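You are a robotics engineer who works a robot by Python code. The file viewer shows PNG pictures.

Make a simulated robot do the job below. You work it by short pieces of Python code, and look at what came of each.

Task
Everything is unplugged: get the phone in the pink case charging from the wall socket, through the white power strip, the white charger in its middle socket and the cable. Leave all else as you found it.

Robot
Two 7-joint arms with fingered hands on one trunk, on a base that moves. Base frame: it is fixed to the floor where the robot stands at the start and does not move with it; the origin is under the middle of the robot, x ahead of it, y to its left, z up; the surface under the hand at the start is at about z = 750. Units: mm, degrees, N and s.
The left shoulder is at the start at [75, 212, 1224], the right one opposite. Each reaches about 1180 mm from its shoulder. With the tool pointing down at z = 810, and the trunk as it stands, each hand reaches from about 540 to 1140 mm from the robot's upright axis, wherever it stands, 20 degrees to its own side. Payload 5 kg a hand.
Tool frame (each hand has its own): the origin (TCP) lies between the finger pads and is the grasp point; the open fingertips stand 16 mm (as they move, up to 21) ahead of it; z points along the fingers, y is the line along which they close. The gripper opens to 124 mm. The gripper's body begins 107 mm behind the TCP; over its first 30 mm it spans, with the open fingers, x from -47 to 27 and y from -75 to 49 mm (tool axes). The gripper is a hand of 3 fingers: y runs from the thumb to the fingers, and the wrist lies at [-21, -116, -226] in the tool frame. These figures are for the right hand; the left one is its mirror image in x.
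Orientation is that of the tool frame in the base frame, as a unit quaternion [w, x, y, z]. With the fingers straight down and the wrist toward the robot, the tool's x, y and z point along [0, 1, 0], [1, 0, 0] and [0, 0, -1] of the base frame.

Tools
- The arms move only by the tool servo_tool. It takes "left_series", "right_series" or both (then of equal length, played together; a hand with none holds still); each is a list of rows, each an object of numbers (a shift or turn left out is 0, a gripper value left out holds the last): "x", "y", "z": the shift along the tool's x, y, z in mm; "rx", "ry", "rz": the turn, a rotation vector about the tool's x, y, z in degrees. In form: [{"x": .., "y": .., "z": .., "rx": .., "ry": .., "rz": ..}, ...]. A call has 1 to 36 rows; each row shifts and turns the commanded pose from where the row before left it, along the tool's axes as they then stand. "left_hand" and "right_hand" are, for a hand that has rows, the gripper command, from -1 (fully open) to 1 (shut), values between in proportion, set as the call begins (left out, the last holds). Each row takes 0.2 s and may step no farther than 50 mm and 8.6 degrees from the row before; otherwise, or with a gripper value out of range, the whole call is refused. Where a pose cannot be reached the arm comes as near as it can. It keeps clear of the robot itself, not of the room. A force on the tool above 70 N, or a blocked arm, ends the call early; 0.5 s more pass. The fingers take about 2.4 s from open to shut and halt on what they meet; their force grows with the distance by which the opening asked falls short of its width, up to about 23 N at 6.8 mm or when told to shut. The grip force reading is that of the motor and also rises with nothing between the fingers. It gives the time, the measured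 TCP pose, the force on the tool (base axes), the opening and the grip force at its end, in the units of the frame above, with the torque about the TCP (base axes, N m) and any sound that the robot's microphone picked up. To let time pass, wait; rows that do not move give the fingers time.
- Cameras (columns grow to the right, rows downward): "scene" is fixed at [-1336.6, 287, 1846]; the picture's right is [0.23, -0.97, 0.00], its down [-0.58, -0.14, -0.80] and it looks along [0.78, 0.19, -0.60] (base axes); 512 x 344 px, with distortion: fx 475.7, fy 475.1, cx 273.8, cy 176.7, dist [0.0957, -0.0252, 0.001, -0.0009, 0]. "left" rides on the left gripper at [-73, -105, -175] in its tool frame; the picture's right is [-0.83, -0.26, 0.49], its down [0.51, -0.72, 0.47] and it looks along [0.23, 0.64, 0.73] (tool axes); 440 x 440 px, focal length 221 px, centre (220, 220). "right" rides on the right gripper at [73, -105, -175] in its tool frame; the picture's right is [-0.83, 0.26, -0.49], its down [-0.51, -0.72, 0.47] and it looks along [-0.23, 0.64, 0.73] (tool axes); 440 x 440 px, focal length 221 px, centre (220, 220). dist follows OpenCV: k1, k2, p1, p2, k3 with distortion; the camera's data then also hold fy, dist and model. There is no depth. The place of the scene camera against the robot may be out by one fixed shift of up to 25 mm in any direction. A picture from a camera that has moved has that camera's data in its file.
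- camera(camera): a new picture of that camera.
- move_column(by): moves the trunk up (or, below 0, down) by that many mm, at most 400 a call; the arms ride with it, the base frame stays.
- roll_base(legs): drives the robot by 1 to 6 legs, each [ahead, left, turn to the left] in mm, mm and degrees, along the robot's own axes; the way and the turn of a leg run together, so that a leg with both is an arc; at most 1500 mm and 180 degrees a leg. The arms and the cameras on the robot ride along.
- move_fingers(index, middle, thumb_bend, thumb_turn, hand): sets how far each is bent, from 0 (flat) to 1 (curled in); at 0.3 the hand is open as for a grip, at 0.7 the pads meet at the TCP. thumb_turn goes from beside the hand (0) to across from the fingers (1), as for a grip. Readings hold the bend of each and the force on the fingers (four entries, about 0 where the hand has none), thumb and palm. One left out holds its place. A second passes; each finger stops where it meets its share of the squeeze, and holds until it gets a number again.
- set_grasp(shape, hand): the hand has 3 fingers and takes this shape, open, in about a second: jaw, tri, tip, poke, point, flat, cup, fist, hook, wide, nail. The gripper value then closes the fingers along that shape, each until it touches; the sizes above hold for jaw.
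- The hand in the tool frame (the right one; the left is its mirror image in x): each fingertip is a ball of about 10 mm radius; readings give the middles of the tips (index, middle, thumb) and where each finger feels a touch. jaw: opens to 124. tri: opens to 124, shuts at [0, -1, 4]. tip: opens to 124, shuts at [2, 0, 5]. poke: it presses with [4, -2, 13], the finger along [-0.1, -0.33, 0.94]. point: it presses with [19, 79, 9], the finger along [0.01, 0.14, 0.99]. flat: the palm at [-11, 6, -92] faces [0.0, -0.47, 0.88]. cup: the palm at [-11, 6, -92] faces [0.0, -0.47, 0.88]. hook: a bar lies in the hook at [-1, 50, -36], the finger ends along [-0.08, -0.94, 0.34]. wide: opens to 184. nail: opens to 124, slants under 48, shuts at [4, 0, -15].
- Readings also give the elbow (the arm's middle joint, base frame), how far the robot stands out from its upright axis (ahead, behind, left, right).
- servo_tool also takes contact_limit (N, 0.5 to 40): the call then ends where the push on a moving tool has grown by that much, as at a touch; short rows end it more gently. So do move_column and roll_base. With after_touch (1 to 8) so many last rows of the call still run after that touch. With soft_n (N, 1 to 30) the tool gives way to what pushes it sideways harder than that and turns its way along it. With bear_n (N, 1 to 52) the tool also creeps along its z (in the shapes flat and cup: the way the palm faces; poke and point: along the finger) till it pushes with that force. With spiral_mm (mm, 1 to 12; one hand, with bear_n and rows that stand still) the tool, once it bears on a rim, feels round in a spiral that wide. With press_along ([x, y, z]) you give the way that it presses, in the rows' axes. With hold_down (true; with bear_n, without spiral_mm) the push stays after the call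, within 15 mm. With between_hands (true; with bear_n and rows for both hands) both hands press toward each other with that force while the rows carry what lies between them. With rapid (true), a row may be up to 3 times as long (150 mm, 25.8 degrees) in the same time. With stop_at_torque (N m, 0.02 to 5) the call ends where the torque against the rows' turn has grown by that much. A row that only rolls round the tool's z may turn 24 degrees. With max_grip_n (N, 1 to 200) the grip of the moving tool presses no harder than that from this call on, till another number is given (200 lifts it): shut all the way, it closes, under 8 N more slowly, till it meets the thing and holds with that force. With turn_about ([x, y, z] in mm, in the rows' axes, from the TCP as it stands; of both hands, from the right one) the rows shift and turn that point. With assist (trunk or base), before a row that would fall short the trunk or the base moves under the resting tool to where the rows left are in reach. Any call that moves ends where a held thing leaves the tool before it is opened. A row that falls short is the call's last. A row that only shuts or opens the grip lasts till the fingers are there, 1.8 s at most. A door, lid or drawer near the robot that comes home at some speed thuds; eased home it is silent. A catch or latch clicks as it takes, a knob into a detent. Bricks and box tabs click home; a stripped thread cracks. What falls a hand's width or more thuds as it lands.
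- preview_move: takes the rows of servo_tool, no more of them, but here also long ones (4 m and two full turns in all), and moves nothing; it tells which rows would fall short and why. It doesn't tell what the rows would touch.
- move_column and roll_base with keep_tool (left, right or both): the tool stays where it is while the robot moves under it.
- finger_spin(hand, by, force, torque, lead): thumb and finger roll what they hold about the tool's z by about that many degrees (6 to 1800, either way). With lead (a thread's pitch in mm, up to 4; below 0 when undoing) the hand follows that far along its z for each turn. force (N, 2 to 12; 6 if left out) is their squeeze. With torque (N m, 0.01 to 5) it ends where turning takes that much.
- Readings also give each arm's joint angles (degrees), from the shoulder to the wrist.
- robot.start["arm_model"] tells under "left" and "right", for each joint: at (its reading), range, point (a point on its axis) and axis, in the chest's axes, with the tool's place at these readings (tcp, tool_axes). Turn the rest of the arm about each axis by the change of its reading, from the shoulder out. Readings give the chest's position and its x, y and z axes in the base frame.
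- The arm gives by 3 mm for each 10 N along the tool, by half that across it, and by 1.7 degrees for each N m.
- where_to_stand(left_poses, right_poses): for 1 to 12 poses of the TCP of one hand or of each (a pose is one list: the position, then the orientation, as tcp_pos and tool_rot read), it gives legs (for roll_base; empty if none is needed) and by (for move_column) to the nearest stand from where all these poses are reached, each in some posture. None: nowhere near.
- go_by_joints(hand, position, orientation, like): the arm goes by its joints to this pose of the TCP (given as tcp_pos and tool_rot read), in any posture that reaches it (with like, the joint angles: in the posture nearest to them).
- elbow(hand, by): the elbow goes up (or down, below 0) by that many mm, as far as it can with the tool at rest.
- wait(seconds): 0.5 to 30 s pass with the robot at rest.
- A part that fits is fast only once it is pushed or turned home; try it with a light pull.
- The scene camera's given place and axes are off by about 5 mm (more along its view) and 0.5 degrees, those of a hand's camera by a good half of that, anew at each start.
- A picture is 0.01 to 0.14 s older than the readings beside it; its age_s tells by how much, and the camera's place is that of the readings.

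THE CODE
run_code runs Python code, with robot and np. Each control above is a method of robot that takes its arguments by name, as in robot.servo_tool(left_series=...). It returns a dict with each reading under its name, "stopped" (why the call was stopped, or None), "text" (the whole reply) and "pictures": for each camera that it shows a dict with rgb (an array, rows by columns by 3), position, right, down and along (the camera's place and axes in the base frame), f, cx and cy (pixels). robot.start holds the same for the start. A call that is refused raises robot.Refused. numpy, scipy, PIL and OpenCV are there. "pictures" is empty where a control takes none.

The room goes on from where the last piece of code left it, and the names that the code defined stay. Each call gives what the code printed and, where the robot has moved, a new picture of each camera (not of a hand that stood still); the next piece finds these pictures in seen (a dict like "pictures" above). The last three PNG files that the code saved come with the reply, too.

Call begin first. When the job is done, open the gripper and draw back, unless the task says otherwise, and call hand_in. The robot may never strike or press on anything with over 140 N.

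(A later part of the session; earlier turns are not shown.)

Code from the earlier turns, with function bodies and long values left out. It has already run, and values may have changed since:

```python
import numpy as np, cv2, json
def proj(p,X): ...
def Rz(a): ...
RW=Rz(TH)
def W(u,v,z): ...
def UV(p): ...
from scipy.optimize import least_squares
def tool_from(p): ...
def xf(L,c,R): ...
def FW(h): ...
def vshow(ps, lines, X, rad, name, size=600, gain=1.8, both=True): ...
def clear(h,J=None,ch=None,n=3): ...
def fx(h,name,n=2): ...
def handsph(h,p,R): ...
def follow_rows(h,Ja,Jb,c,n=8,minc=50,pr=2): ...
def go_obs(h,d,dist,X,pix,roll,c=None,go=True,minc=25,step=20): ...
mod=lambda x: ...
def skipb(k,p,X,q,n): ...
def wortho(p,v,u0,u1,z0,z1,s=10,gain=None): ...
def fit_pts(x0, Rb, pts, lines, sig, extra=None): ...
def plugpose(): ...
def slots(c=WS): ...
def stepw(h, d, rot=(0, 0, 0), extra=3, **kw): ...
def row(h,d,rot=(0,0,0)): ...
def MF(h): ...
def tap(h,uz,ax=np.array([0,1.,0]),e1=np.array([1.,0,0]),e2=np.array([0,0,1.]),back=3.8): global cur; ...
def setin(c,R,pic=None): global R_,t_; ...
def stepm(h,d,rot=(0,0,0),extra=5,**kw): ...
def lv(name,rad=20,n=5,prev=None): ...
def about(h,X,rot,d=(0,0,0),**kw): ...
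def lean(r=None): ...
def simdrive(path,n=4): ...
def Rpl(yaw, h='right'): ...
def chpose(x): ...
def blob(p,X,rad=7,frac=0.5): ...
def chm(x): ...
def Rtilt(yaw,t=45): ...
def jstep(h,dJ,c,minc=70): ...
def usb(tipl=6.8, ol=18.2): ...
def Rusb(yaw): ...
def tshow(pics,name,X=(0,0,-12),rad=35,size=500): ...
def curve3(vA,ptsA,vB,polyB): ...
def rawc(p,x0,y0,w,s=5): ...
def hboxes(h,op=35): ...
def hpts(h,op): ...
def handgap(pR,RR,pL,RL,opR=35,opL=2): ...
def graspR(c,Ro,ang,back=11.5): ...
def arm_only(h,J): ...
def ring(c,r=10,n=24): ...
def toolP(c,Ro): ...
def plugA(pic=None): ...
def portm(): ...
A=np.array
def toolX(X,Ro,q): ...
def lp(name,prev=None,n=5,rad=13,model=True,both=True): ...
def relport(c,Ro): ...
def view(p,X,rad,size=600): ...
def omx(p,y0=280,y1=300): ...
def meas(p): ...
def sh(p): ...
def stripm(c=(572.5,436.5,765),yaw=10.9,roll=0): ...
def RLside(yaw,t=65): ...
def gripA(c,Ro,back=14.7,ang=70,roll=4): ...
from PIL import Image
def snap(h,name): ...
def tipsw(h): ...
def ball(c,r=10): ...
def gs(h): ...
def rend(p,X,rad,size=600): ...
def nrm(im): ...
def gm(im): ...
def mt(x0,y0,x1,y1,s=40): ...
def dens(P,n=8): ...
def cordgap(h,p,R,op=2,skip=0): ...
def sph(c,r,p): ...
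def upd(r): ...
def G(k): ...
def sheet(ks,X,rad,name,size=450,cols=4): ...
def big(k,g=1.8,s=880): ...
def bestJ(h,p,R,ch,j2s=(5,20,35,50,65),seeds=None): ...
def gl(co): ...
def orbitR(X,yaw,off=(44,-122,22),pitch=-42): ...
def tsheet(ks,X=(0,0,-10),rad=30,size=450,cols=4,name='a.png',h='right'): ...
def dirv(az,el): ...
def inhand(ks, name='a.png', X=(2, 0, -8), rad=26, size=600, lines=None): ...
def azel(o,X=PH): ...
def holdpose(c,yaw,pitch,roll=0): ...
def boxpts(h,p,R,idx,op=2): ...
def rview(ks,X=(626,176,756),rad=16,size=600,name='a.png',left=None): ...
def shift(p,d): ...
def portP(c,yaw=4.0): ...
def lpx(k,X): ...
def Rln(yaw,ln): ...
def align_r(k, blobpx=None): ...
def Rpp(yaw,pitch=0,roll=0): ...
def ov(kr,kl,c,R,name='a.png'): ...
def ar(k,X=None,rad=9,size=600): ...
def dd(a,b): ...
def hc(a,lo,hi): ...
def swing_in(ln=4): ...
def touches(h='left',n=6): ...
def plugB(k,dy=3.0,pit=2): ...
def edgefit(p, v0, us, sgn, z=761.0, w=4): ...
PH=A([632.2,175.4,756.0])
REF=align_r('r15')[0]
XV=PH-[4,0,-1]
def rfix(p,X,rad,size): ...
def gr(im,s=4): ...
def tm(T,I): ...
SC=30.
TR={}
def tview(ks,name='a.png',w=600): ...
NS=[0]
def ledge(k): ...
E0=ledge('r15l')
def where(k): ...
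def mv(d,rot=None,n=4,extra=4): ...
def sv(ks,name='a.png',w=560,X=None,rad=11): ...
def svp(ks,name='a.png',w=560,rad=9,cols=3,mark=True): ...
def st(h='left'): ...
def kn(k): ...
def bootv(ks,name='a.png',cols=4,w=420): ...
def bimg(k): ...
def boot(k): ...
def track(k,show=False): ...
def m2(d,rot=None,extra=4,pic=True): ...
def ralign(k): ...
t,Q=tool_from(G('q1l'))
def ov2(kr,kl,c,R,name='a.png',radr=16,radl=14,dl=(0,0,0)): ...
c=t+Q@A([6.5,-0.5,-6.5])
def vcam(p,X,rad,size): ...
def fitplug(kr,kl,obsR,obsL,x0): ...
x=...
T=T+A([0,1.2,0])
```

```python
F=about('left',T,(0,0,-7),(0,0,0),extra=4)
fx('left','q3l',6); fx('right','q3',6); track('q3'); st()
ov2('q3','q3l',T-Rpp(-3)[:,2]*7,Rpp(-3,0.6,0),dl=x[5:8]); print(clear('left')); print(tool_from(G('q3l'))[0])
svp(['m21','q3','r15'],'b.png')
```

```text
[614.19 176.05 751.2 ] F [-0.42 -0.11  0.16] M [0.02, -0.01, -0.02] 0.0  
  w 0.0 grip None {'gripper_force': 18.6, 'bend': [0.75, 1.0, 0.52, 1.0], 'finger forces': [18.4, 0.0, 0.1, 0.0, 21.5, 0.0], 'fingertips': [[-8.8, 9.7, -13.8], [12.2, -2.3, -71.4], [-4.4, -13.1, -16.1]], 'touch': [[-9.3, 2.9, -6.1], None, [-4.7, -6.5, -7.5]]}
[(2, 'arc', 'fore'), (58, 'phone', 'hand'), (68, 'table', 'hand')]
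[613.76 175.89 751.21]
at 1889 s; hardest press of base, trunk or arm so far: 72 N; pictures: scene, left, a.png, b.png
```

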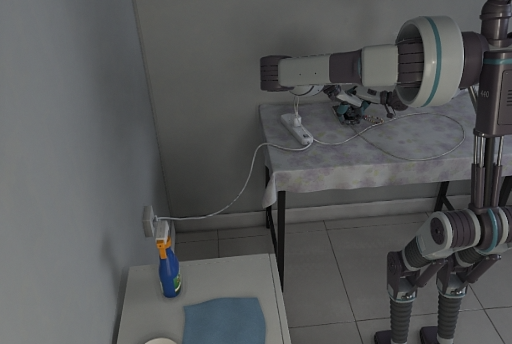

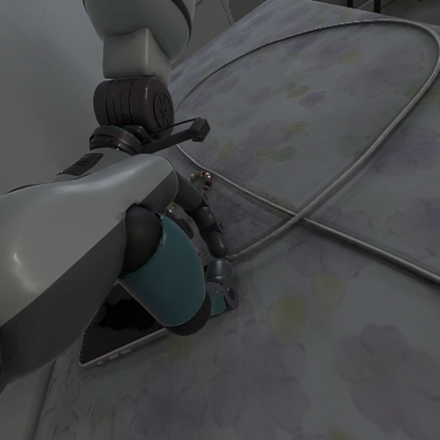

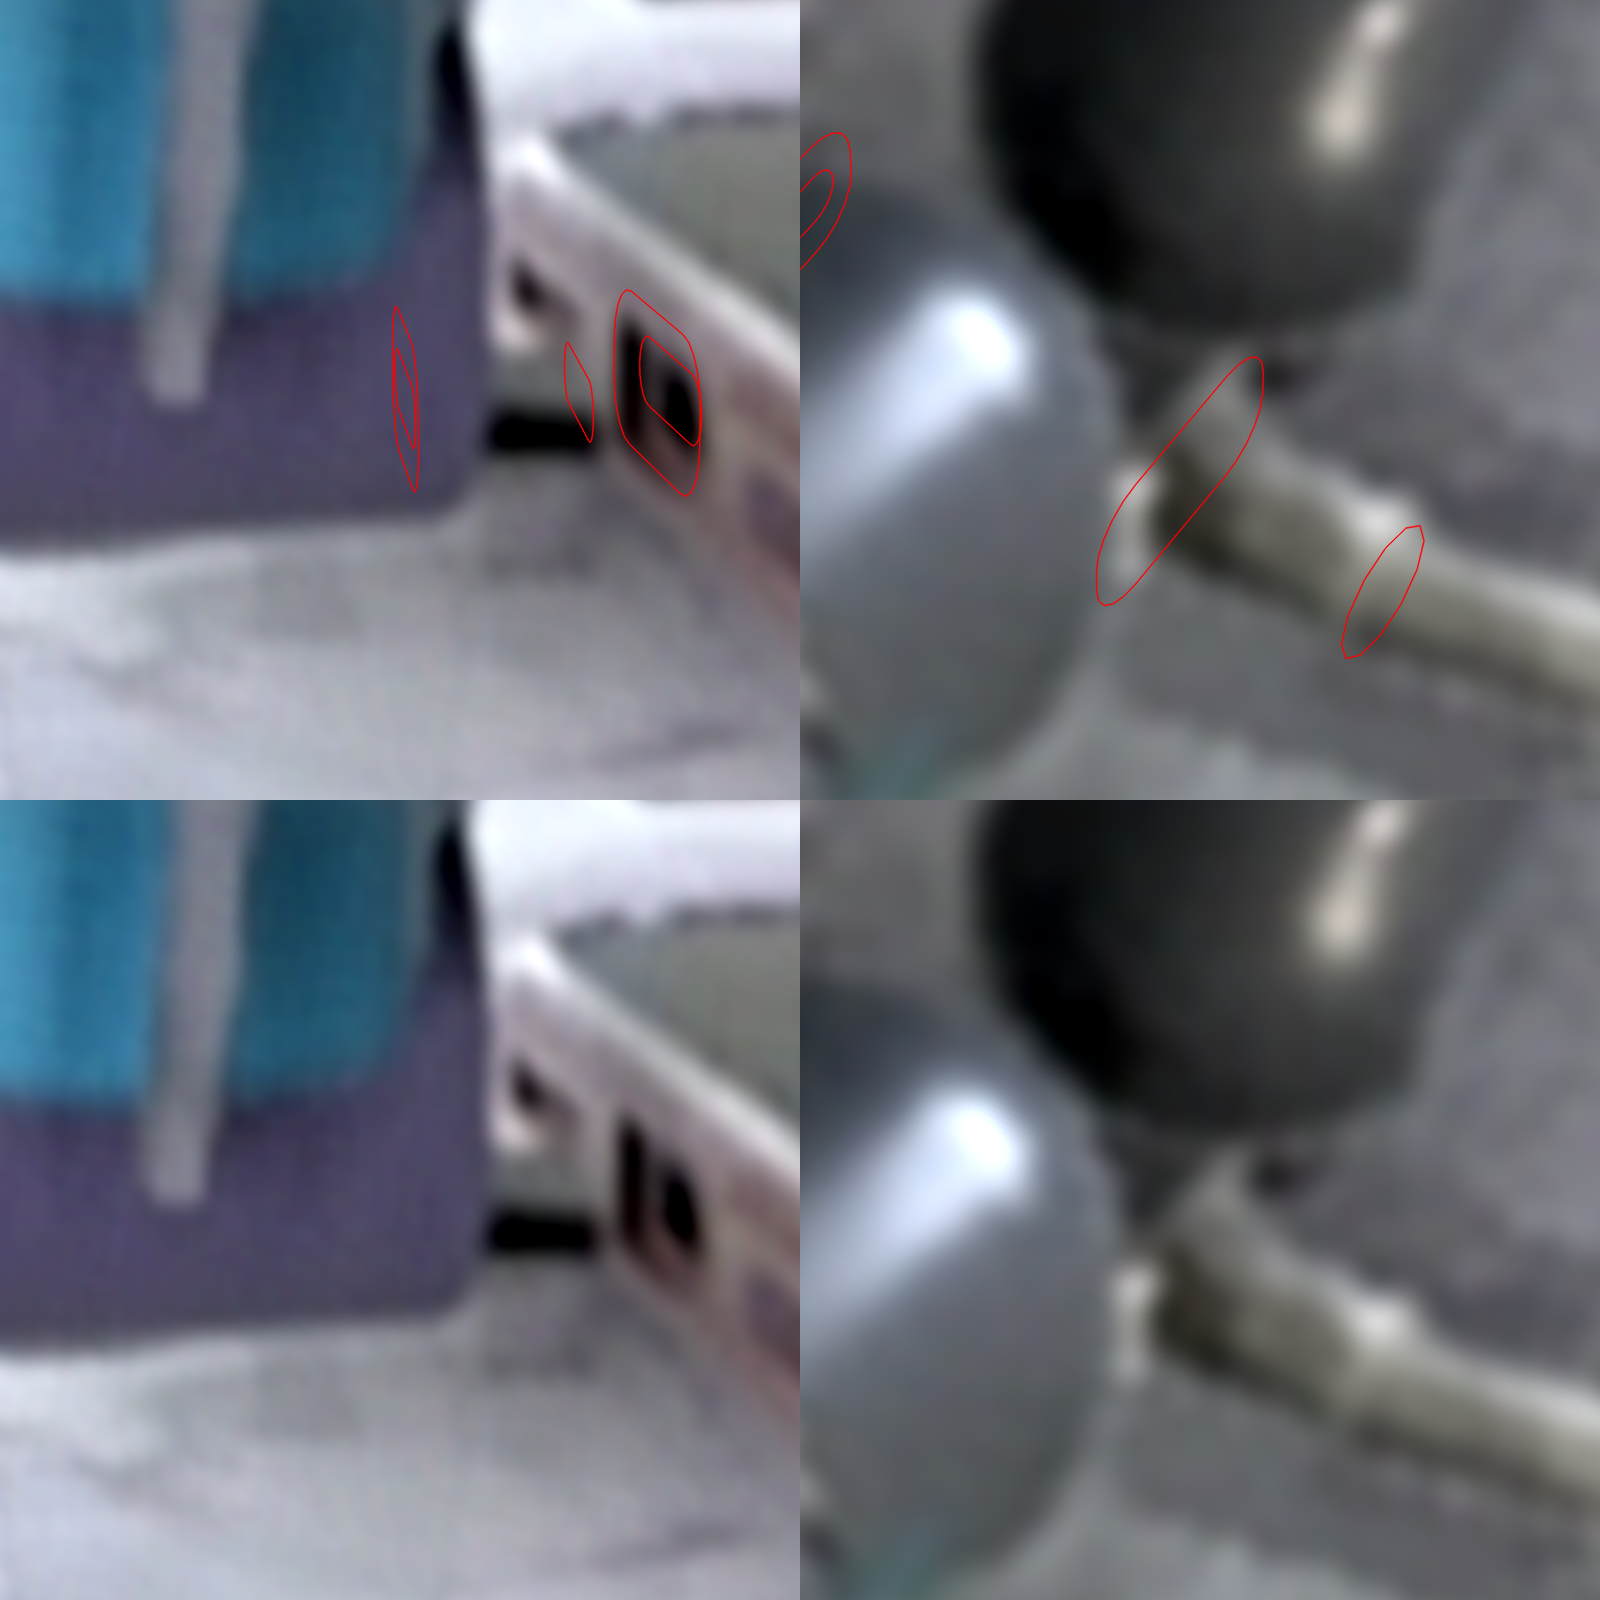

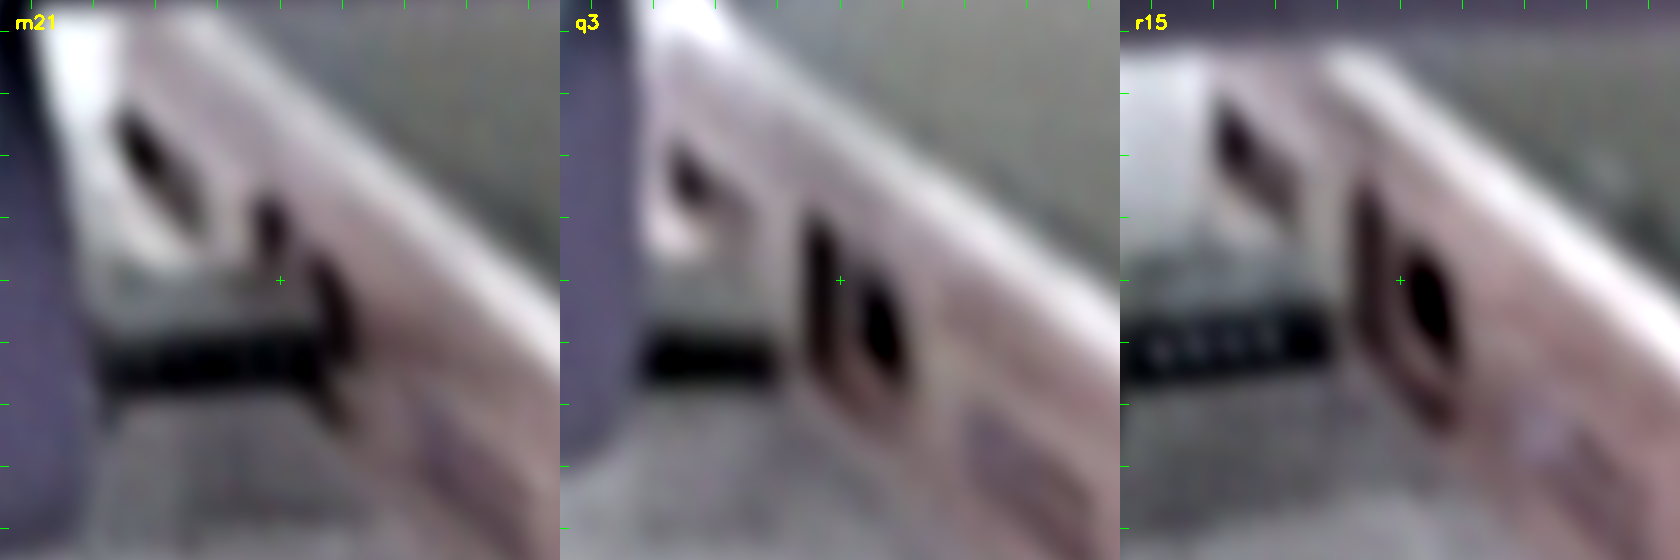

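```python
def m3(d,rot=None,extra=4,X=None):
    F=stepm('left',d,extra=extra) if rot is None else about('left',PH if X is None else X,rot,d,extra=extra)
    NS[0]+=1; k='m%d'%NS[0]; fx('right',k,4); fx('left',k+'l',2); track(k,False)
    print('     ',k,'phone px',(TR[k][1]/SC).round(2),'FR',MF('right'),'tool',tool_from(G(k+'l'))[0].round(1))
    return F,k
ks=['q3']
F,k=m3((1.8,-0.7,0)); ks.append(k)
for i in range(5):
    F,k=m3((0.6,0,0)); ks.append(k)
    if F[0]<-0.8: break
svp(ks[-6:],rad=7)
```

```text
[615.57 175.75 750.3 ] F [-0.18  0.03  0.02] M [0.03, 0.03, -0.01] 0.0  
      m51 phone px [ 1.77 -4.3 ] FR [-0.44 -1.54 19.34] tool [615.  175.7 750.7]
[615.44 175.69 750.3 ] F [ 0.06 -0.07  0.06] M [-0.0, -0.01, 0.02] 0.0  
      m52 phone px [ 1.87 -3.93] FR [ 0.13 -1.35 19.42] tool [614.9 175.7 750.8]
[615.83 175.02 750.6 ] F [ 0.04  0.1  -0.04] M [0.0, 0.01, 0.05] 0.0  
      m53 phone px [ 1.7  -4.27] FR [-0.24 -1.51 18.82] tool [614.9 174.8 751.1]
[618.21 176.26 751.8 ] F [-0.06  0.12  0.28] M [0.0, 0.04, 0.03] 0.0  
      m54 phone px [ 1.83 -4.37] FR [-0.04 -1.25 19.47] tool [617.2 176.2 751.3]
[617.77 177.07 751.7 ] F [-1.28 -0.13  0.16] M [-0.01, -0.03, -0.01] 0.0  
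      m55 phone px [ 1.47 -4.  ] FR [ 0.36 -1.09 18.87] tool [617.2 176.5 751.5]
at 1897 s; hardest press of base, trunk or arm so far: 72 N; pictures: scene, left, a.png
```

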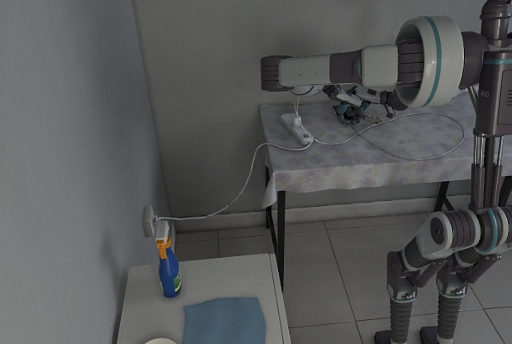

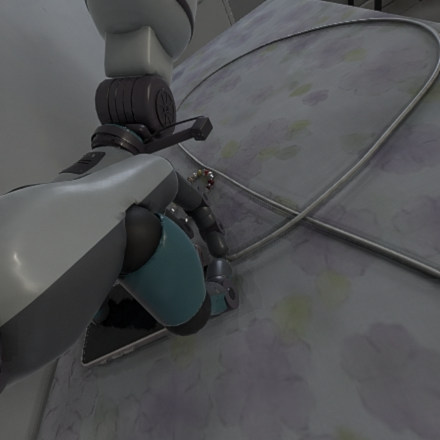

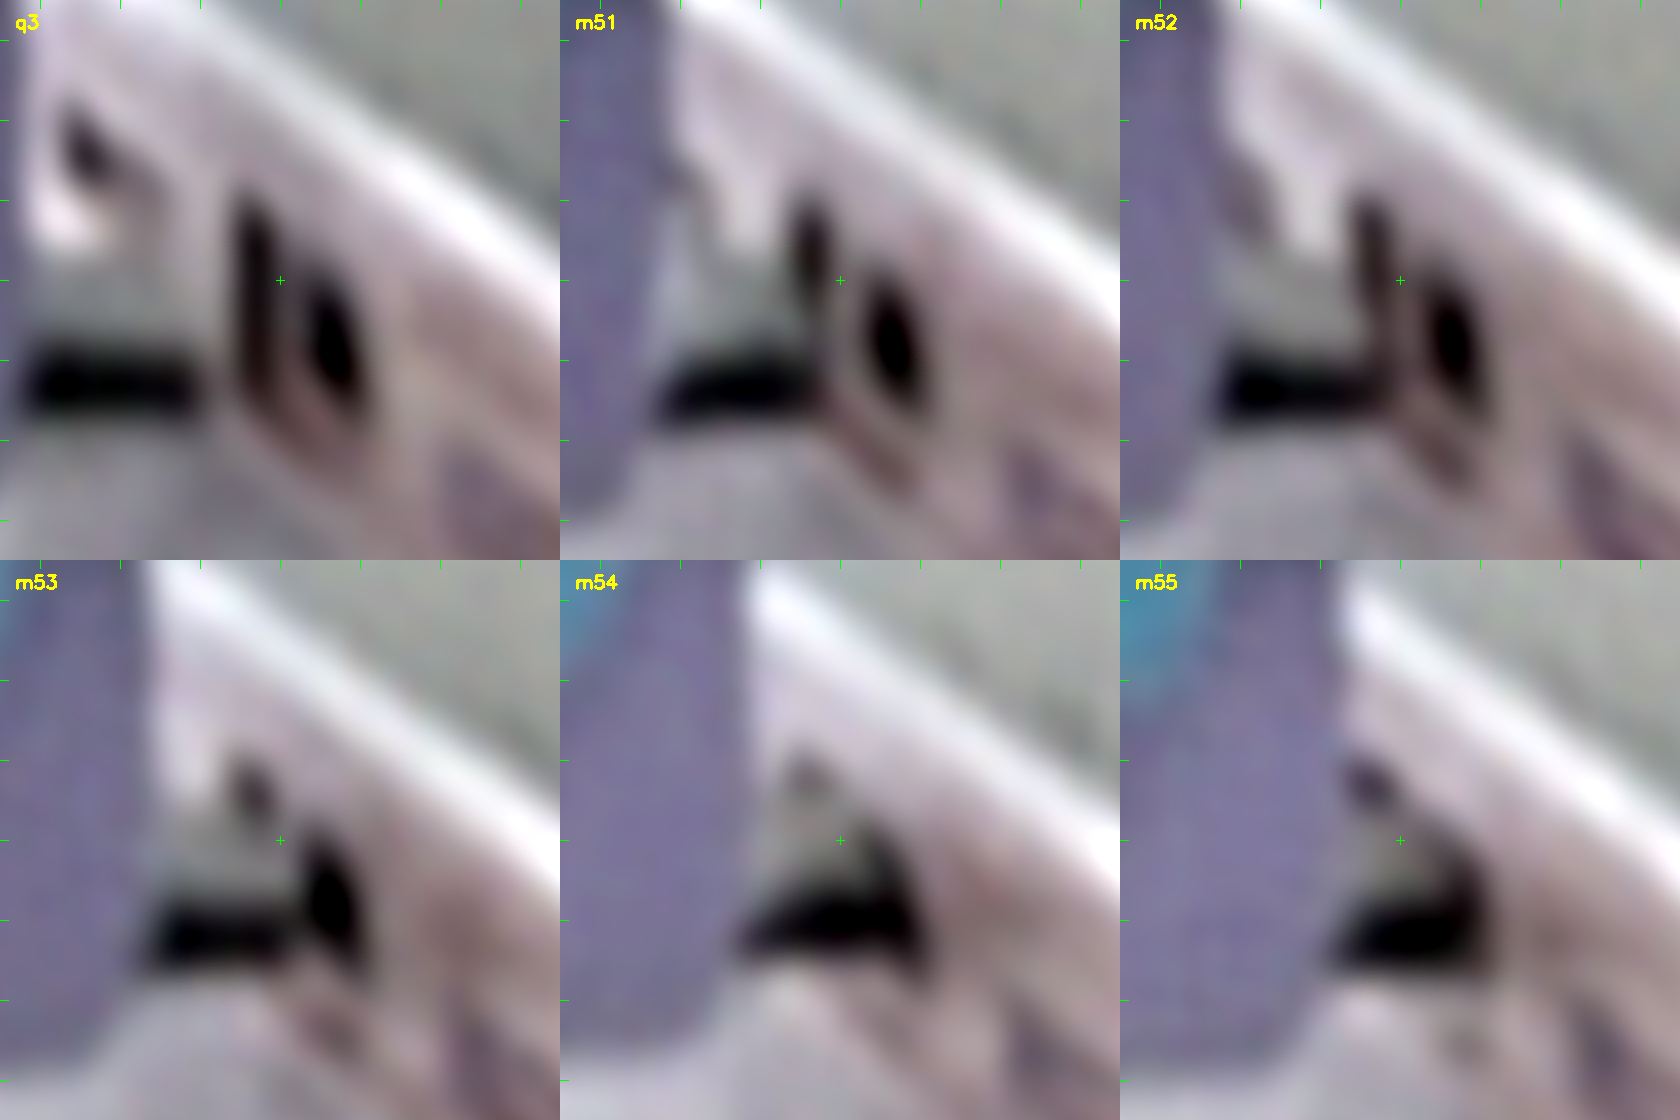

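```python
def wide(k): return gr(rfix(G(k),XV,30,1200))   # 20 px/mm
W0=wide('m55')
Image.fromarray(nrm(rfix(G('m55'),XV,30,1200))).save('b.png')
PB=(730,470,1100,860); KB=(200,330,650,700)
def trk(k):
    I=wide(k); m=110; out=[]
    for x0,y0,x1,y1 in (PB,KB):
        T_=W0[y0:y1,x0:x1]; S=cv2.copyMakeBorder(I,m,m,m,m,cv2.BORDER_REPLICATE)[y0:y1+2*m,x0:x1+2*m]
        i,j,c=tm(T_,S); out.append((A([i-m,j-m])/20.,c))
    print('       phone',out[0][0].round(2),'knuckle-phone',(out[1][0]-out[0][0]).round(2),'cc',round(out[0][1],2),round(out[1][1],2)); TK[k]=out; return out[1][0]-out[0][0]
TK={}
def m3(d,rot=None,extra=4,X=None):
    F=stepm('left',d,extra=extra) if rot is None else about('left',PH if X is None else X,rot,d,extra=extra)
    NS[0]+=1; k='m%d'%NS[0]; fx('right',k,4); fx('left',k+'l',2); print('     ',k,'FR',MF('right'),end=''); trk(k)
    return F,k
def svq(ks,name='a.png',w=420,cols=4,rad=6):
    ims=[]
    for k in ks:
        if k not in TK: trk(k)
        ph=TK[k][0][0]; I=rfix(G(k),XV,30,1800); n=int(2*rad*30); x0=int(900+(4.5+ph[0])*30-n/2); y0=int(900+(-3.0+ph[1])*30-n/2)
        im=nrm(cv2.resize(I[y0:y0+n,x0:x0+n],(w,w),interpolation=cv2.INTER_CUBIC)).copy()
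        for g in range(-rad,rad+1):
            q=int(w/2+g*w/2/rad); cv2.line(im,(q,0),(q,8),(0,255,0),1); cv2.line(im,(w-8,q),(w,q),(0,255,0),1)
        cv2.drawMarker(im,(w//2,w//2),(0,255,0),cv2.MARKER_CROSS,8,1); cv2.putText(im,k,(15,28),0,0.6,(255,255,0),2); ims.append(im)
    while len(ims)%cols and len(ims)>cols: ims.append(ims[0]*0)
    Image.fromarray(np.vstack([np.hstack(ims[i:i+cols]) for i in range(0,len(ims),cols)])).save(name)
svq(['m52','m53','m54','m55'])
```

```text
phone [0.3 0. ] knuckle-phone [-3.05  0.45] cc 0.95 0.92
       phone [ 0.2 -0.3] knuckle-phone [-1.85 -0.05] cc 0.95 0.93
       phone [ 0.25 -0.45] knuckle-phone [-0.6 -0.4] cc 0.94 0.92
       phone [0. 0.] knuckle-phone [0. 0.] cc 1.0 1.0
at 1897 s; hardest press of base, trunk or arm so far: 72 N; pictures: b.png, a.png
```

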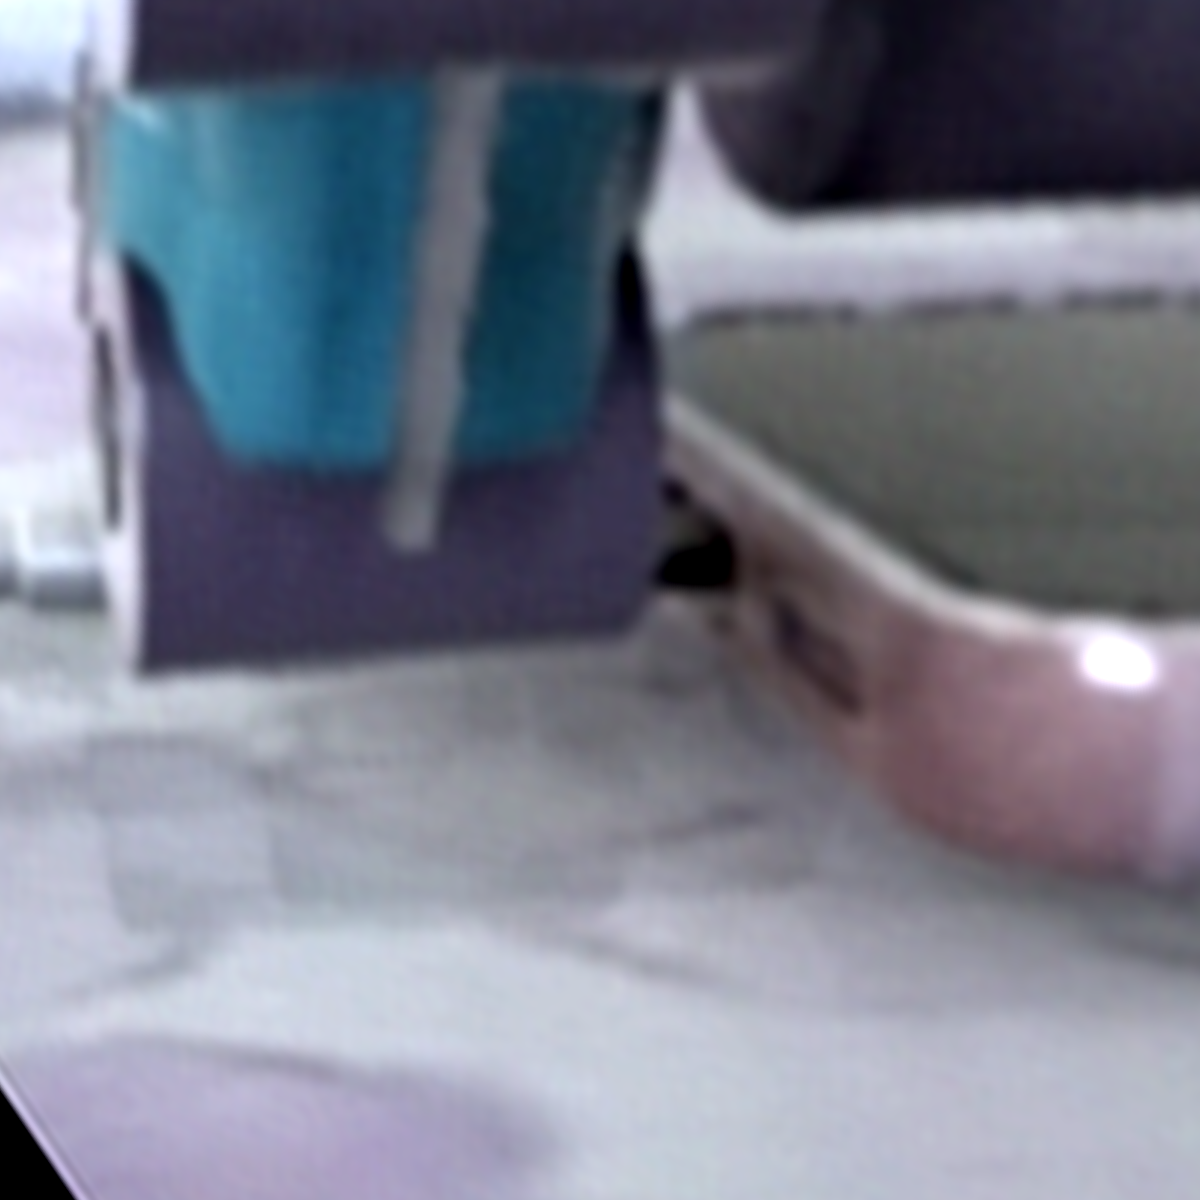

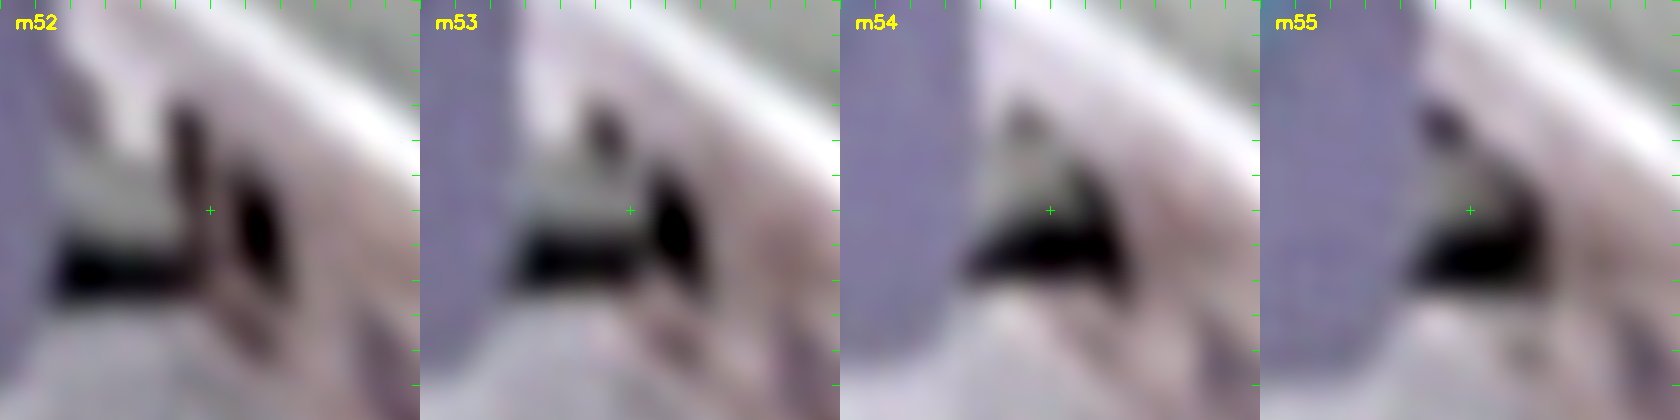

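```python
def wide(k): return gr(rfix(G(k),XV,40,1600))   # 20 px/mm
W0=wide('m55'); PB=(930,670,1300,1060); KB=(400,530,850,900); BB=(150,690,285,830)
def trk(k):
    I=wide(k); out=[]
    for (x0,y0,x1,y1),m in ((PB,110),(KB,170),(BB,100)):
        T_=W0[y0:y1,x0:x1]; S=cv2.copyMakeBorder(I,m,m,m,m,cv2.BORDER_REPLICATE)[y0:y1+2*m,x0:x1+2*m]
        i,j,c=tm(T_,S); out.append((A([i-m,j-m])/20.,c))
    print(' phone',out[0][0].round(2),'knuckle',(out[1][0]-out[0][0]).round(2),'boot',(out[2][0]-out[0][0]).round(2),'cc',[round(o[1],2) for o in out]); TK[k]=out; return out[1][0]-out[0][0]
for k in ['m52','m53','m54']: trk(k)
ks=['m55']
for i in range(4):
    F,k=m3((0.05,0,-0.3)); ks.append(k)
    if F[2]>0.9: break
svq(ks[-4:])
```

```text
phone [0.3 0. ] knuckle [-3.05  0.45] boot [-2.25  0.35] cc [0.95, 0.92, 0.95]
 phone [ 0.2 -0.3] knuckle [-1.85 -0.05] boot [-1.5   0.05] cc [0.95, 0.93, 0.97]
 phone [ 0.25 -0.45] knuckle [-0.6 -0.4] boot [-0.5 -0.3] cc [0.94, 0.92, 0.98]
[617.9  177.13 751.9 ] F [-1.19 -0.08 -0.15] M [-0.04, -0.0, 0.01] 0.0  
      m56 FR [-0.14 -1.03 19.04] phone [0.45 0.15] knuckle [ 0.2  -0.15] boot [-0.1 -0.2] cc [0.96, 0.96, 0.99]
[618.74 175.96 750.7 ] F [-0.77 -0.13 -0.17] M [0.02, 0.02, 0.03] 0.0  
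      m57 FR [-0.11 -1.19 19.03] phone [ 0.15 -0.05] knuckle [-0.1   0.45] boot [-0.1   0.35] cc [0.96, 0.95, 0.98]
[619.41 176.03 751.1 ] F [-1.56  0.05  0.  ] M [-0.0, -0.01, -0.01] 0.0  
      m58 FR [ 0.55 -0.89 18.71] phone [ 0.55 -0.3 ] knuckle [0.3 0.3] boot [-0.05  0.3 ] cc [0.94, 0.95, 0.98]
[619.5 176.  751.1] F [-1.85 -0.33  0.05] M [0.01, -0.04, 0.01] 0.0  
      m59 FR [ 0.41 -1.07 18.59] phone [ 0.8 -0.3] knuckle [0.35 0.2 ] boot [-0.1   0.15] cc [0.92, 0.94, 0.98]
at 1904 s; hardest press of base, trunk or arm so far: 72 N; pictures: scene, a.png
```

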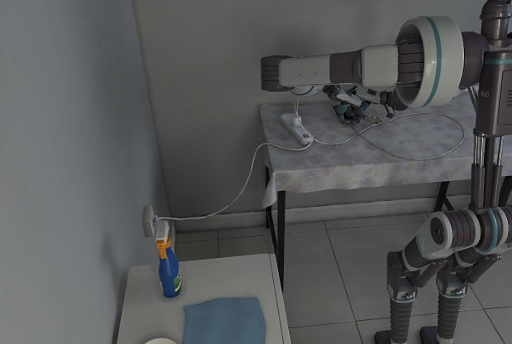

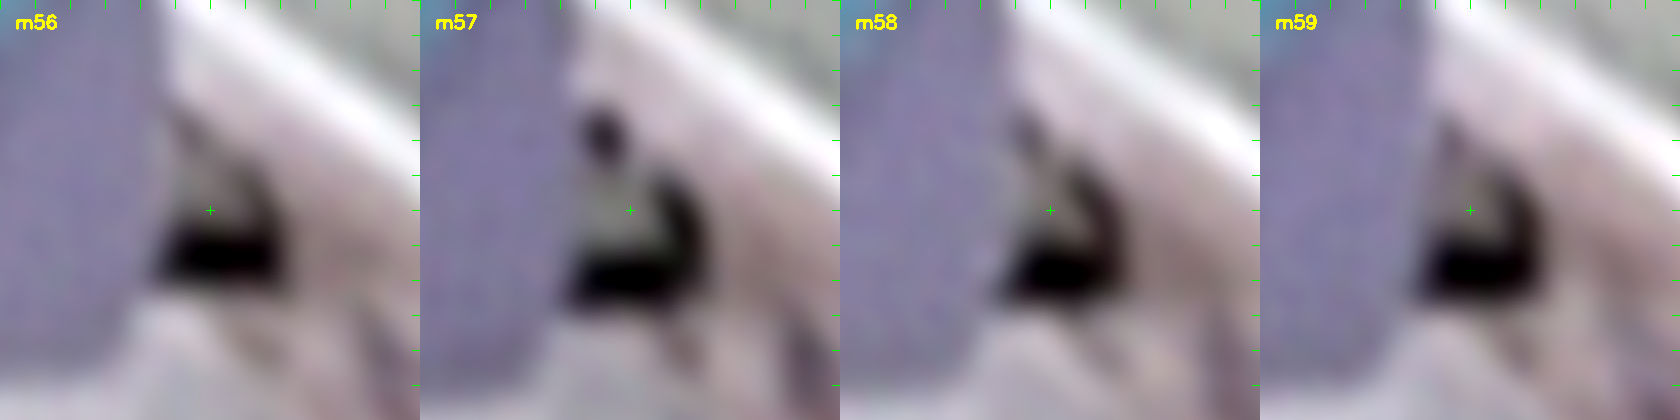

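```python
ks=['m59']
for i in range(6):
    F,k=m3((0.0,-0.5,0)); ks.append(k)
    if F[1]>1.0: break
svq(ks[-8:])
```

```text
[618.46 175.21 750.3 ] F [-0.11 -0.06 -0.01] M [0.02, 0.02, 0.0] 0.0  
      m60 FR [ 0.11 -0.96 19.28] phone [ 0.65 -0.2 ] knuckle [0.1  1.15] boot [-0.35  0.85] cc [0.94, 0.94, 0.97]
[619.25 175.03 751.  ] F [-1.22 -0.41 -0.28] M [0.02, -0.01, -0.01] 0.0  
      m61 FR [ 0.32 -1.04 19.06] phone [ 0.7  -0.45] knuckle [0.8  0.95] boot [0.05 0.8 ] cc [0.92, 0.95, 0.97]
[618.19 173.61 750.6 ] F [ 0.07 -0.05  0.01] M [-0.02, 0.01, 0.03] 0.0  
      m62 FR [ 0.19 -0.97 19.28] phone [0.9 0.1] knuckle [0.4 1.2] boot [-0.45  0.75] cc [0.94, 0.94, 0.98]
[617.46 173.66 750.6 ] F [-0.07 -0.23 -0.26] M [0.01, 0.02, 0.02] 0.0  
      m63 FR [ 0.09 -1.16 18.93] phone [ 0.75 -0.3 ] knuckle [0.35 2.2 ] boot [-0.5   1.65] cc [0.89, 0.93, 0.97]
[617.55 173.63 750.8 ] F [ 0.1   0.27 -0.04] M [-0.02, -0.03, -0.01] 0.0  
      m64 FR [ 0.42 -0.97 19.25] phone [ 1.2 -0.3] knuckle [0.1 2.1] boot [-0.75  1.6 ] cc [0.9, 0.92, 0.96]
[618.11 172.25 751.3 ] F [-0.16  0.08 -0.13] M [-0.01, 0.03, 0.03] 0.0  
      m65 FR [ 0.32 -1.44 18.53] phone [ 1.2 -0.2] knuckle [-0.6   2.55] boot [-1.55  1.95] cc [0.91, 0.92, 0.95]
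at 1914 s; hardest press of base, trunk or arm so far: 72 N; pictures: scene, left, a.png
```

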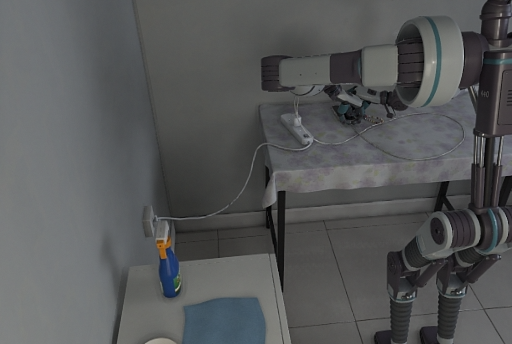

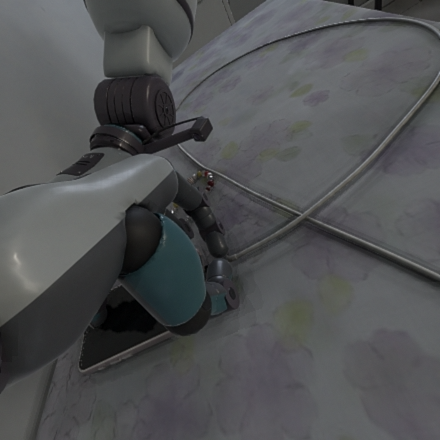

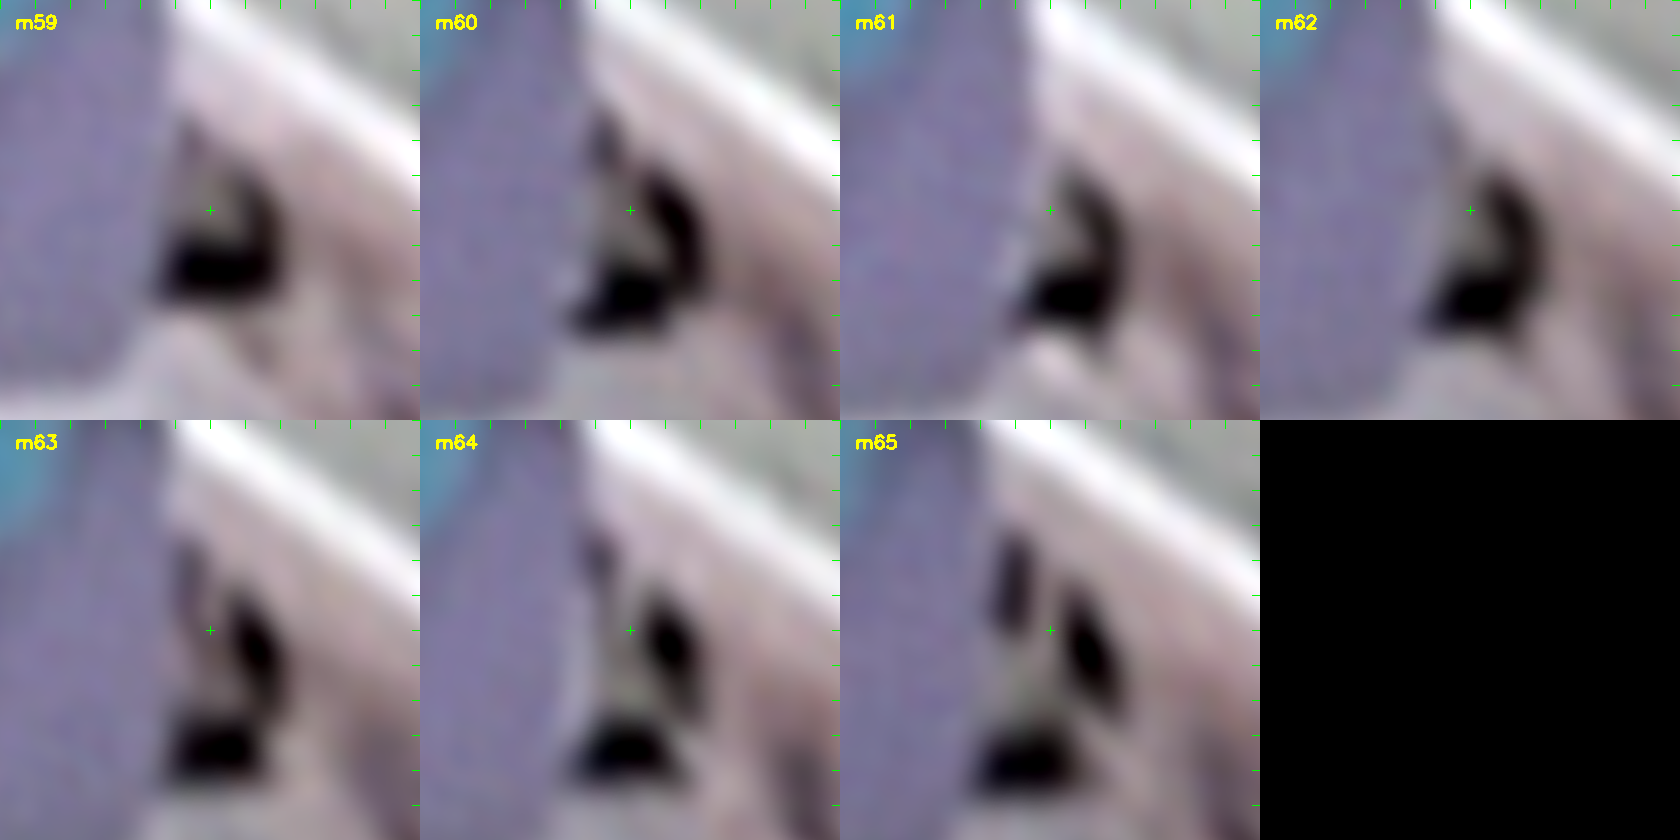

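```python
RL=G('m55l')
def ledge2(k,show=False):
    q=dict(RL); q['rgb']=G(k)['rgb']; g=cv2.GaussianBlur(q['rgb'].astype(np.float32).mean(2),(0,0),0.4)
    us=np.arange(676,768,2.); vs=np.linspace(-10,10,201); out=[]; S=[]
    for u in us:
        vc=212+(u-632)*np.tan(np.radians(4)); m=proj(q,np.c_[np.full(201,u),vc+vs,np.full(201,761.)]@RW.T).astype(np.float32)
        s=cv2.remap(g,m[None,:,0],m[None,:,1],cv2.INTER_CUBIC)[0]; S.append(s)
        d=np.gradient(cv2.GaussianBlur(s[None],(0,0),2)[0]); i=d.argmax(); w=np.clip(d-0.5*d[i],0,None); w[:max(0,i-15)]=0; w[i+15:]=0
        out.append((u,vc+(w*vs).sum()/w.sum(),d[i]))
    out=A(out); ok=out[:,2]>0.6*np.median(out[:,2]); out=out[ok]
    s=least_squares(lambda x:(x[0]+x[1]*(out[:,0]-632)-out[:,1])/0.2,[np.median(out[:,1]-(out[:,0]-632)*0.07),0.07],loss='cauchy')
    if show: Image.fromarray(nrm(cv2.resize(np.repeat(A(S)[...,None],3,2),(804,len(us)*12)))).save('b.png')
    return s.x[0],np.degrees(np.arctan(s.x[1])),np.median(abs(s.fun))*0.2
L0=ledge2('m55l',True); print(L0, E0)
# jacobians
def jac(p,X,size=1600,rad=40):
    vc=vcam(p,XV,rad,size); J=[]
    for e in np.eye(3): J.append((proj(vc,(A(X)+e)[None]@RW.T)[0]-proj(vc,A(X,float)[None]@RW.T)[0])/20)
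    return A(J).T
JB=jac(REF,(599,177,756)); JK=jac(REF,(612,138,765)); print(JB.round(2),JK.round(2))
oL=UV(RL['position']); kz=(oL[1]-212)/(oL[2]-761); print(oL,kz)
def pos3(k,pr=True):
    if k not in TK: trk(k)
    o=TK[k]; b=o[2][0]-o[0][0]; e=ledge2(k+'l')
    X=np.linalg.solve(np.vstack([JB,[0.07,-1,kz]]),[b[0],b[1],e[0]-L0[0]])
    Xp=Rz(-4)@X
    if pr: print('      %s plug along/side/up'%k,Xp.round(2),'yaw',round(L0[1]-e[1],2),'img',b.round(2))
    return Xp
for i in range(51,66): pos3('m%d'%i)
```

```text
(np.float64(216.05477182686727), np.float64(4.452311499675578), np.float64(0.03551512824432734)) (np.float64(210.56), np.float64(5.05), 30)
[[ 1.04 -0.01 -0.05]
 [-0.05 -0.29 -0.98]] [[ 1.33 -0.15 -0.03]
 [-0.07 -0.4  -1.28]]
[541.49 282.3  923.09] 0.4336719978579279
 phone [ 0.15 -0.4 ] knuckle [-2.8  0.4] boot [-2.05  0.4 ] cc [0.95, 0.92, 0.95]
      m51 plug along/side/up [-2.01 -0.14 -0.22] yaw 0.07 img [-2.05  0.4 ]
      m52 plug along/side/up [-2.19  0.   -0.19] yaw -0.0 img [-2.25  0.35]
      m53 plug along/side/up [-1.49 -0.61  0.24] yaw -0.11 img [-1.5   0.05]
      m54 plug along/side/up [-0.49 -0.3   0.43] yaw -0.07 img [-0.5 -0.3]
Traceback (most recent call last):
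  File "code357", line 29, in <module>
    for i in range(51,66): pos3('m%d'%i)
                           ~~~~^^^^^^^^^
  File "code357", line 24, in pos3
    o=TK[k]; b=o[2][0]-o[0][0]; e=ledge2(k+'l')
               ~^^^
IndexError: list index out of range
at 1914 s; hardest press of base, trunk or arm so far: 72 N; pictures: b.png
```

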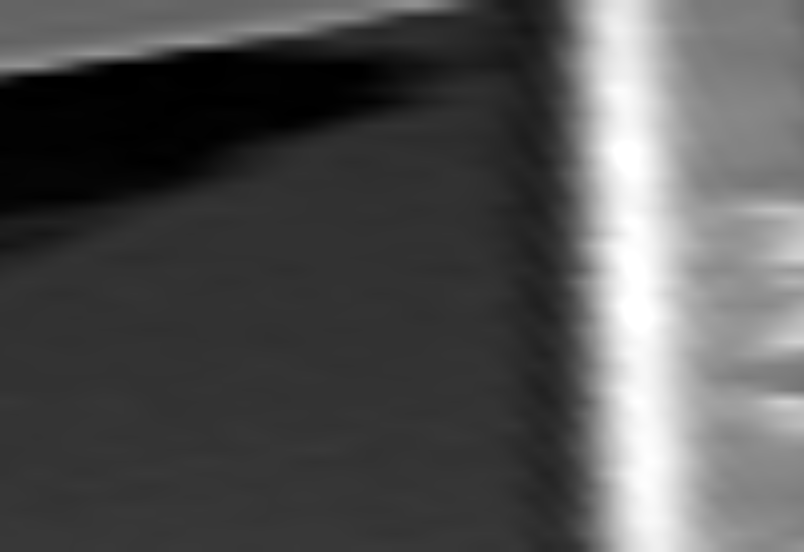

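```python
def ledge_own(k,u0=680):
    q=G(k); g=cv2.GaussianBlur(q['rgb'].astype(np.float32).mean(2),(0,0),0.4)
    us=np.arange(u0,768,2.); vs=np.linspace(-6,9,151); out=[]
    for u in us:
        vc=212+(u-632)*np.tan(np.radians(4)); m=proj(q,np.c_[np.full(151,u),vc+vs,np.full(151,761.)]@RW.T).astype(np.float32)
        s=cv2.remap(g,m[None,:,0],m[None,:,1],cv2.INTER_CUBIC)[0]
        d=np.gradient(cv2.GaussianBlur(s[None],(0,0),2)[0]); i=d.argmax(); w=np.clip(d-0.5*d[i],0,None); w[:max(0,i-15)]=0; w[i+15:]=0
        out.append((u,vc+(w*vs).sum()/w.sum(),d[i]))
    out=A(out); ok=out[:,2]>0.6*np.median(out[:,2]); out=out[ok]
    s=least_squares(lambda x:(x[0]+x[1]*(out[:,0]-632)-out[:,1])/0.2,[np.median(out[:,1]-(out[:,0]-632)*0.07),0.07],loss='cauchy')
    return round(s.x[0],2),round(np.degrees(np.arctan(s.x[1])),2),round(np.median(abs(s.fun))*0.2,2)
for k in ['r14l','r15l','m2l','m4l','m7l','m9l','m12l','m16l','m21l','m23l','m25l','m27l','m31l','m36l','m39l','m42l','m43l','m44l','m45l','m49l','q1l','q2l','q3l','m51l','m53l','m55l','m59l','m62l','m65l']:
    t,Q=tool_from(G(k)); print(k,t.round(1),ledge_own(k))
t,Q=tool_from(G('q1l')); TIPT=Q.T@(x[:3]+x[5:8]+Rpp(x[3],x[4],0)[:,2]*7-t); print(TIPT)
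for k in ['m55l','m65l']:
    t,Q=tool_from(G(k)); print(k,t+Q@TIPT)
```

```text
r14l [601.  175.2 754.4] (np.float64(210.48), np.float64(5.0), np.float64(0.06))
r15l [608.7 175.  751.2] (np.float64(210.51), np.float64(5.06), np.float64(0.04))
m2l [607.7 173.7 746.5] (np.float64(213.35), np.float64(4.87), np.float64(0.03))
m4l [609.1 174.5 748.7] (np.float64(212.8), np.float64(4.93), np.float64(0.05))
m7l [609.4 174.1 747.1] (np.float64(212.58), np.float64(5.37), np.float64(0.04))
m9l [610.3 175.2 747. ] (np.float64(213.09), np.float64(5.0), np.float64(0.04))
m12l [610.9 176.9 747.7] (np.float64(214.34), np.float64(4.64), np.float64(0.05))
m16l [610.3 177.1 748. ] (np.float64(214.48), np.float64(4.26), np.float64(0.04))
m21l [610.9 177.  748.5] (np.float64(214.52), np.float64(4.07), np.float64(0.04))
m23l [610.1 176.1 747.9] (np.float64(214.98), np.float64(4.27), np.float64(0.04))
m25l [610.6 175.3 748.6] (np.float64(213.92), np.float64(4.61), np.float64(0.04))
m27l [612.1 174.2 748.2] (np.float64(213.03), np.float64(4.66), np.float64(0.04))
m31l [612.1 175.2 747.3] (np.float64(214.17), np.float64(4.55), np.float64(0.03))
m36l [613.6 173.4 747.7] (np.float64(212.29), np.float64(5.03), np.float64(0.05))
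m39l [614.5 174.8 747.1] (np.float64(213.53), np.float64(4.81), np.float64(0.05))
m42l [615.8 173.8 748.3] (np.float64(212.63), np.float64(4.74), np.float64(0.06))
m43l [615.4 174.4 749.5] (np.float64(213.2), np.float64(4.83), np.float64(0.04))
m44l [613.7 173.6 749.2] (np.float64(213.66), np.float64(4.86), np.float64(0.04))
m45l [614.9 174.3 748.8] (np.float64(216.12), np.float64(4.01), np.float64(0.06))
m49l [616.1 175.  747.7] (np.float64(215.94), np.float64(3.95), np.float64(0.05))
q1l [614.2 174.9 748.9] (np.float64(216.12), np.float64(4.07), np.float64(0.05))
q2l [614.2 174.1 751.7] (np.float64(215.24), np.float64(4.37), np.float64(0.07))
q3l [613.8 175.9 751.2] (np.float64(215.39), np.float64(4.34), np.float64(0.04))
m51l [615.  175.7 750.7] (np.float64(215.83), np.float64(4.37), np.float64(0.04))
m53l [614.9 174.8 751.1] (np.float64(215.49), np.float64(4.57), np.float64(0.05))
m55l [617.2 176.5 751.5] (np.float64(216.06), np.float64(4.45), np.float64(0.04))
m59l [618.8 175.9 750.8] (np.float64(215.54), np.float64(4.72), np.float64(0.04))
m62l [616.4 173.8 750.3] (np.float64(215.59), np.float64(4.92), np.float64(0.05))
m65l [617.2 172.1 751.4] (np.float64(214.32), np.float64(5.2), np.float64(0.05))
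[13.87  3.57 -4.36]
m55l [631.48 174.58 755.45]
m65l [631.54 170.17 755.3 ]
at 1914 s; hardest press of base, trunk or arm so far: 72 N; pictures: none, as the robot has not moved
```

```python
trk('m55')
for i in range(55,66): pos3('m%d'%i)
F=stepm('left',(-1.0,0,0),extra=2)
F,k=m3((-0.5,8.0,-0.3)); pos3(k)
svq(['m53',k],w=560,cols=2)
```

```text
phone [0. 0.] knuckle [0. 0.] boot [0. 0.] cc [1.0, 1.0, 1.0]
      m55 plug along/side/up [0. 0. 0.] yaw 0.0 img [0. 0.]
      m56 plug along/side/up [-0.07  0.22  0.15] yaw -0.18 img [-0.1 -0.2]
      m57 plug along/side/up [-0.07  0.62 -0.53] yaw -0.05 img [-0.1   0.35]
      m58 plug along/side/up [-0.06 -0.02 -0.3 ] yaw -0.18 img [-0.05  0.3 ]
      m59 plug along/side/up [-0.1   0.08 -0.17] yaw -0.26 img [-0.1   0.15]
      m60 plug along/side/up [-0.4  -0.35 -0.74] yaw -0.32 img [-0.35  0.85]
      m61 plug along/side/up [-0.07 -1.19 -0.47] yaw -0.26 img [0.05 0.8 ]
      m62 plug along/side/up [-0.58 -1.67 -0.24] yaw -0.49 img [-0.45  0.75]
      m63 plug along/side/up [-0.71 -2.27 -0.97] yaw -0.46 img [-0.5   1.65]
      m64 plug along/side/up [-0.94 -2.1  -0.95] yaw -0.7 img [-0.75  1.6 ]
      m65 plug along/side/up [-1.8  -3.11 -0.95] yaw -0.73 img [-1.55  1.95]
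[617.87 172.76 750.2 ] F [-0.04  0.   -0.01] M [-0.01, 0.0, 0.0] 0.0  
[616.53 180.62 751.  ] F [-0.03  0.2   0.01] M [-0.01, 0.03, 0.03] 0.0  
      m66 FR [ 1.07 -0.64 18.74] phone [ 1.6  -0.65] knuckle [-4.4  -0.65] boot [-3.3  -0.75] cc [0.9, 0.86, 0.94]
      m66 plug along/side/up [-2.81  5.25 -0.55] yaw -0.79 img [-3.3  -0.75]
at 1917 s; hardest press of base, trunk or arm so far: 72 N; pictures: scene, left, a.png
```

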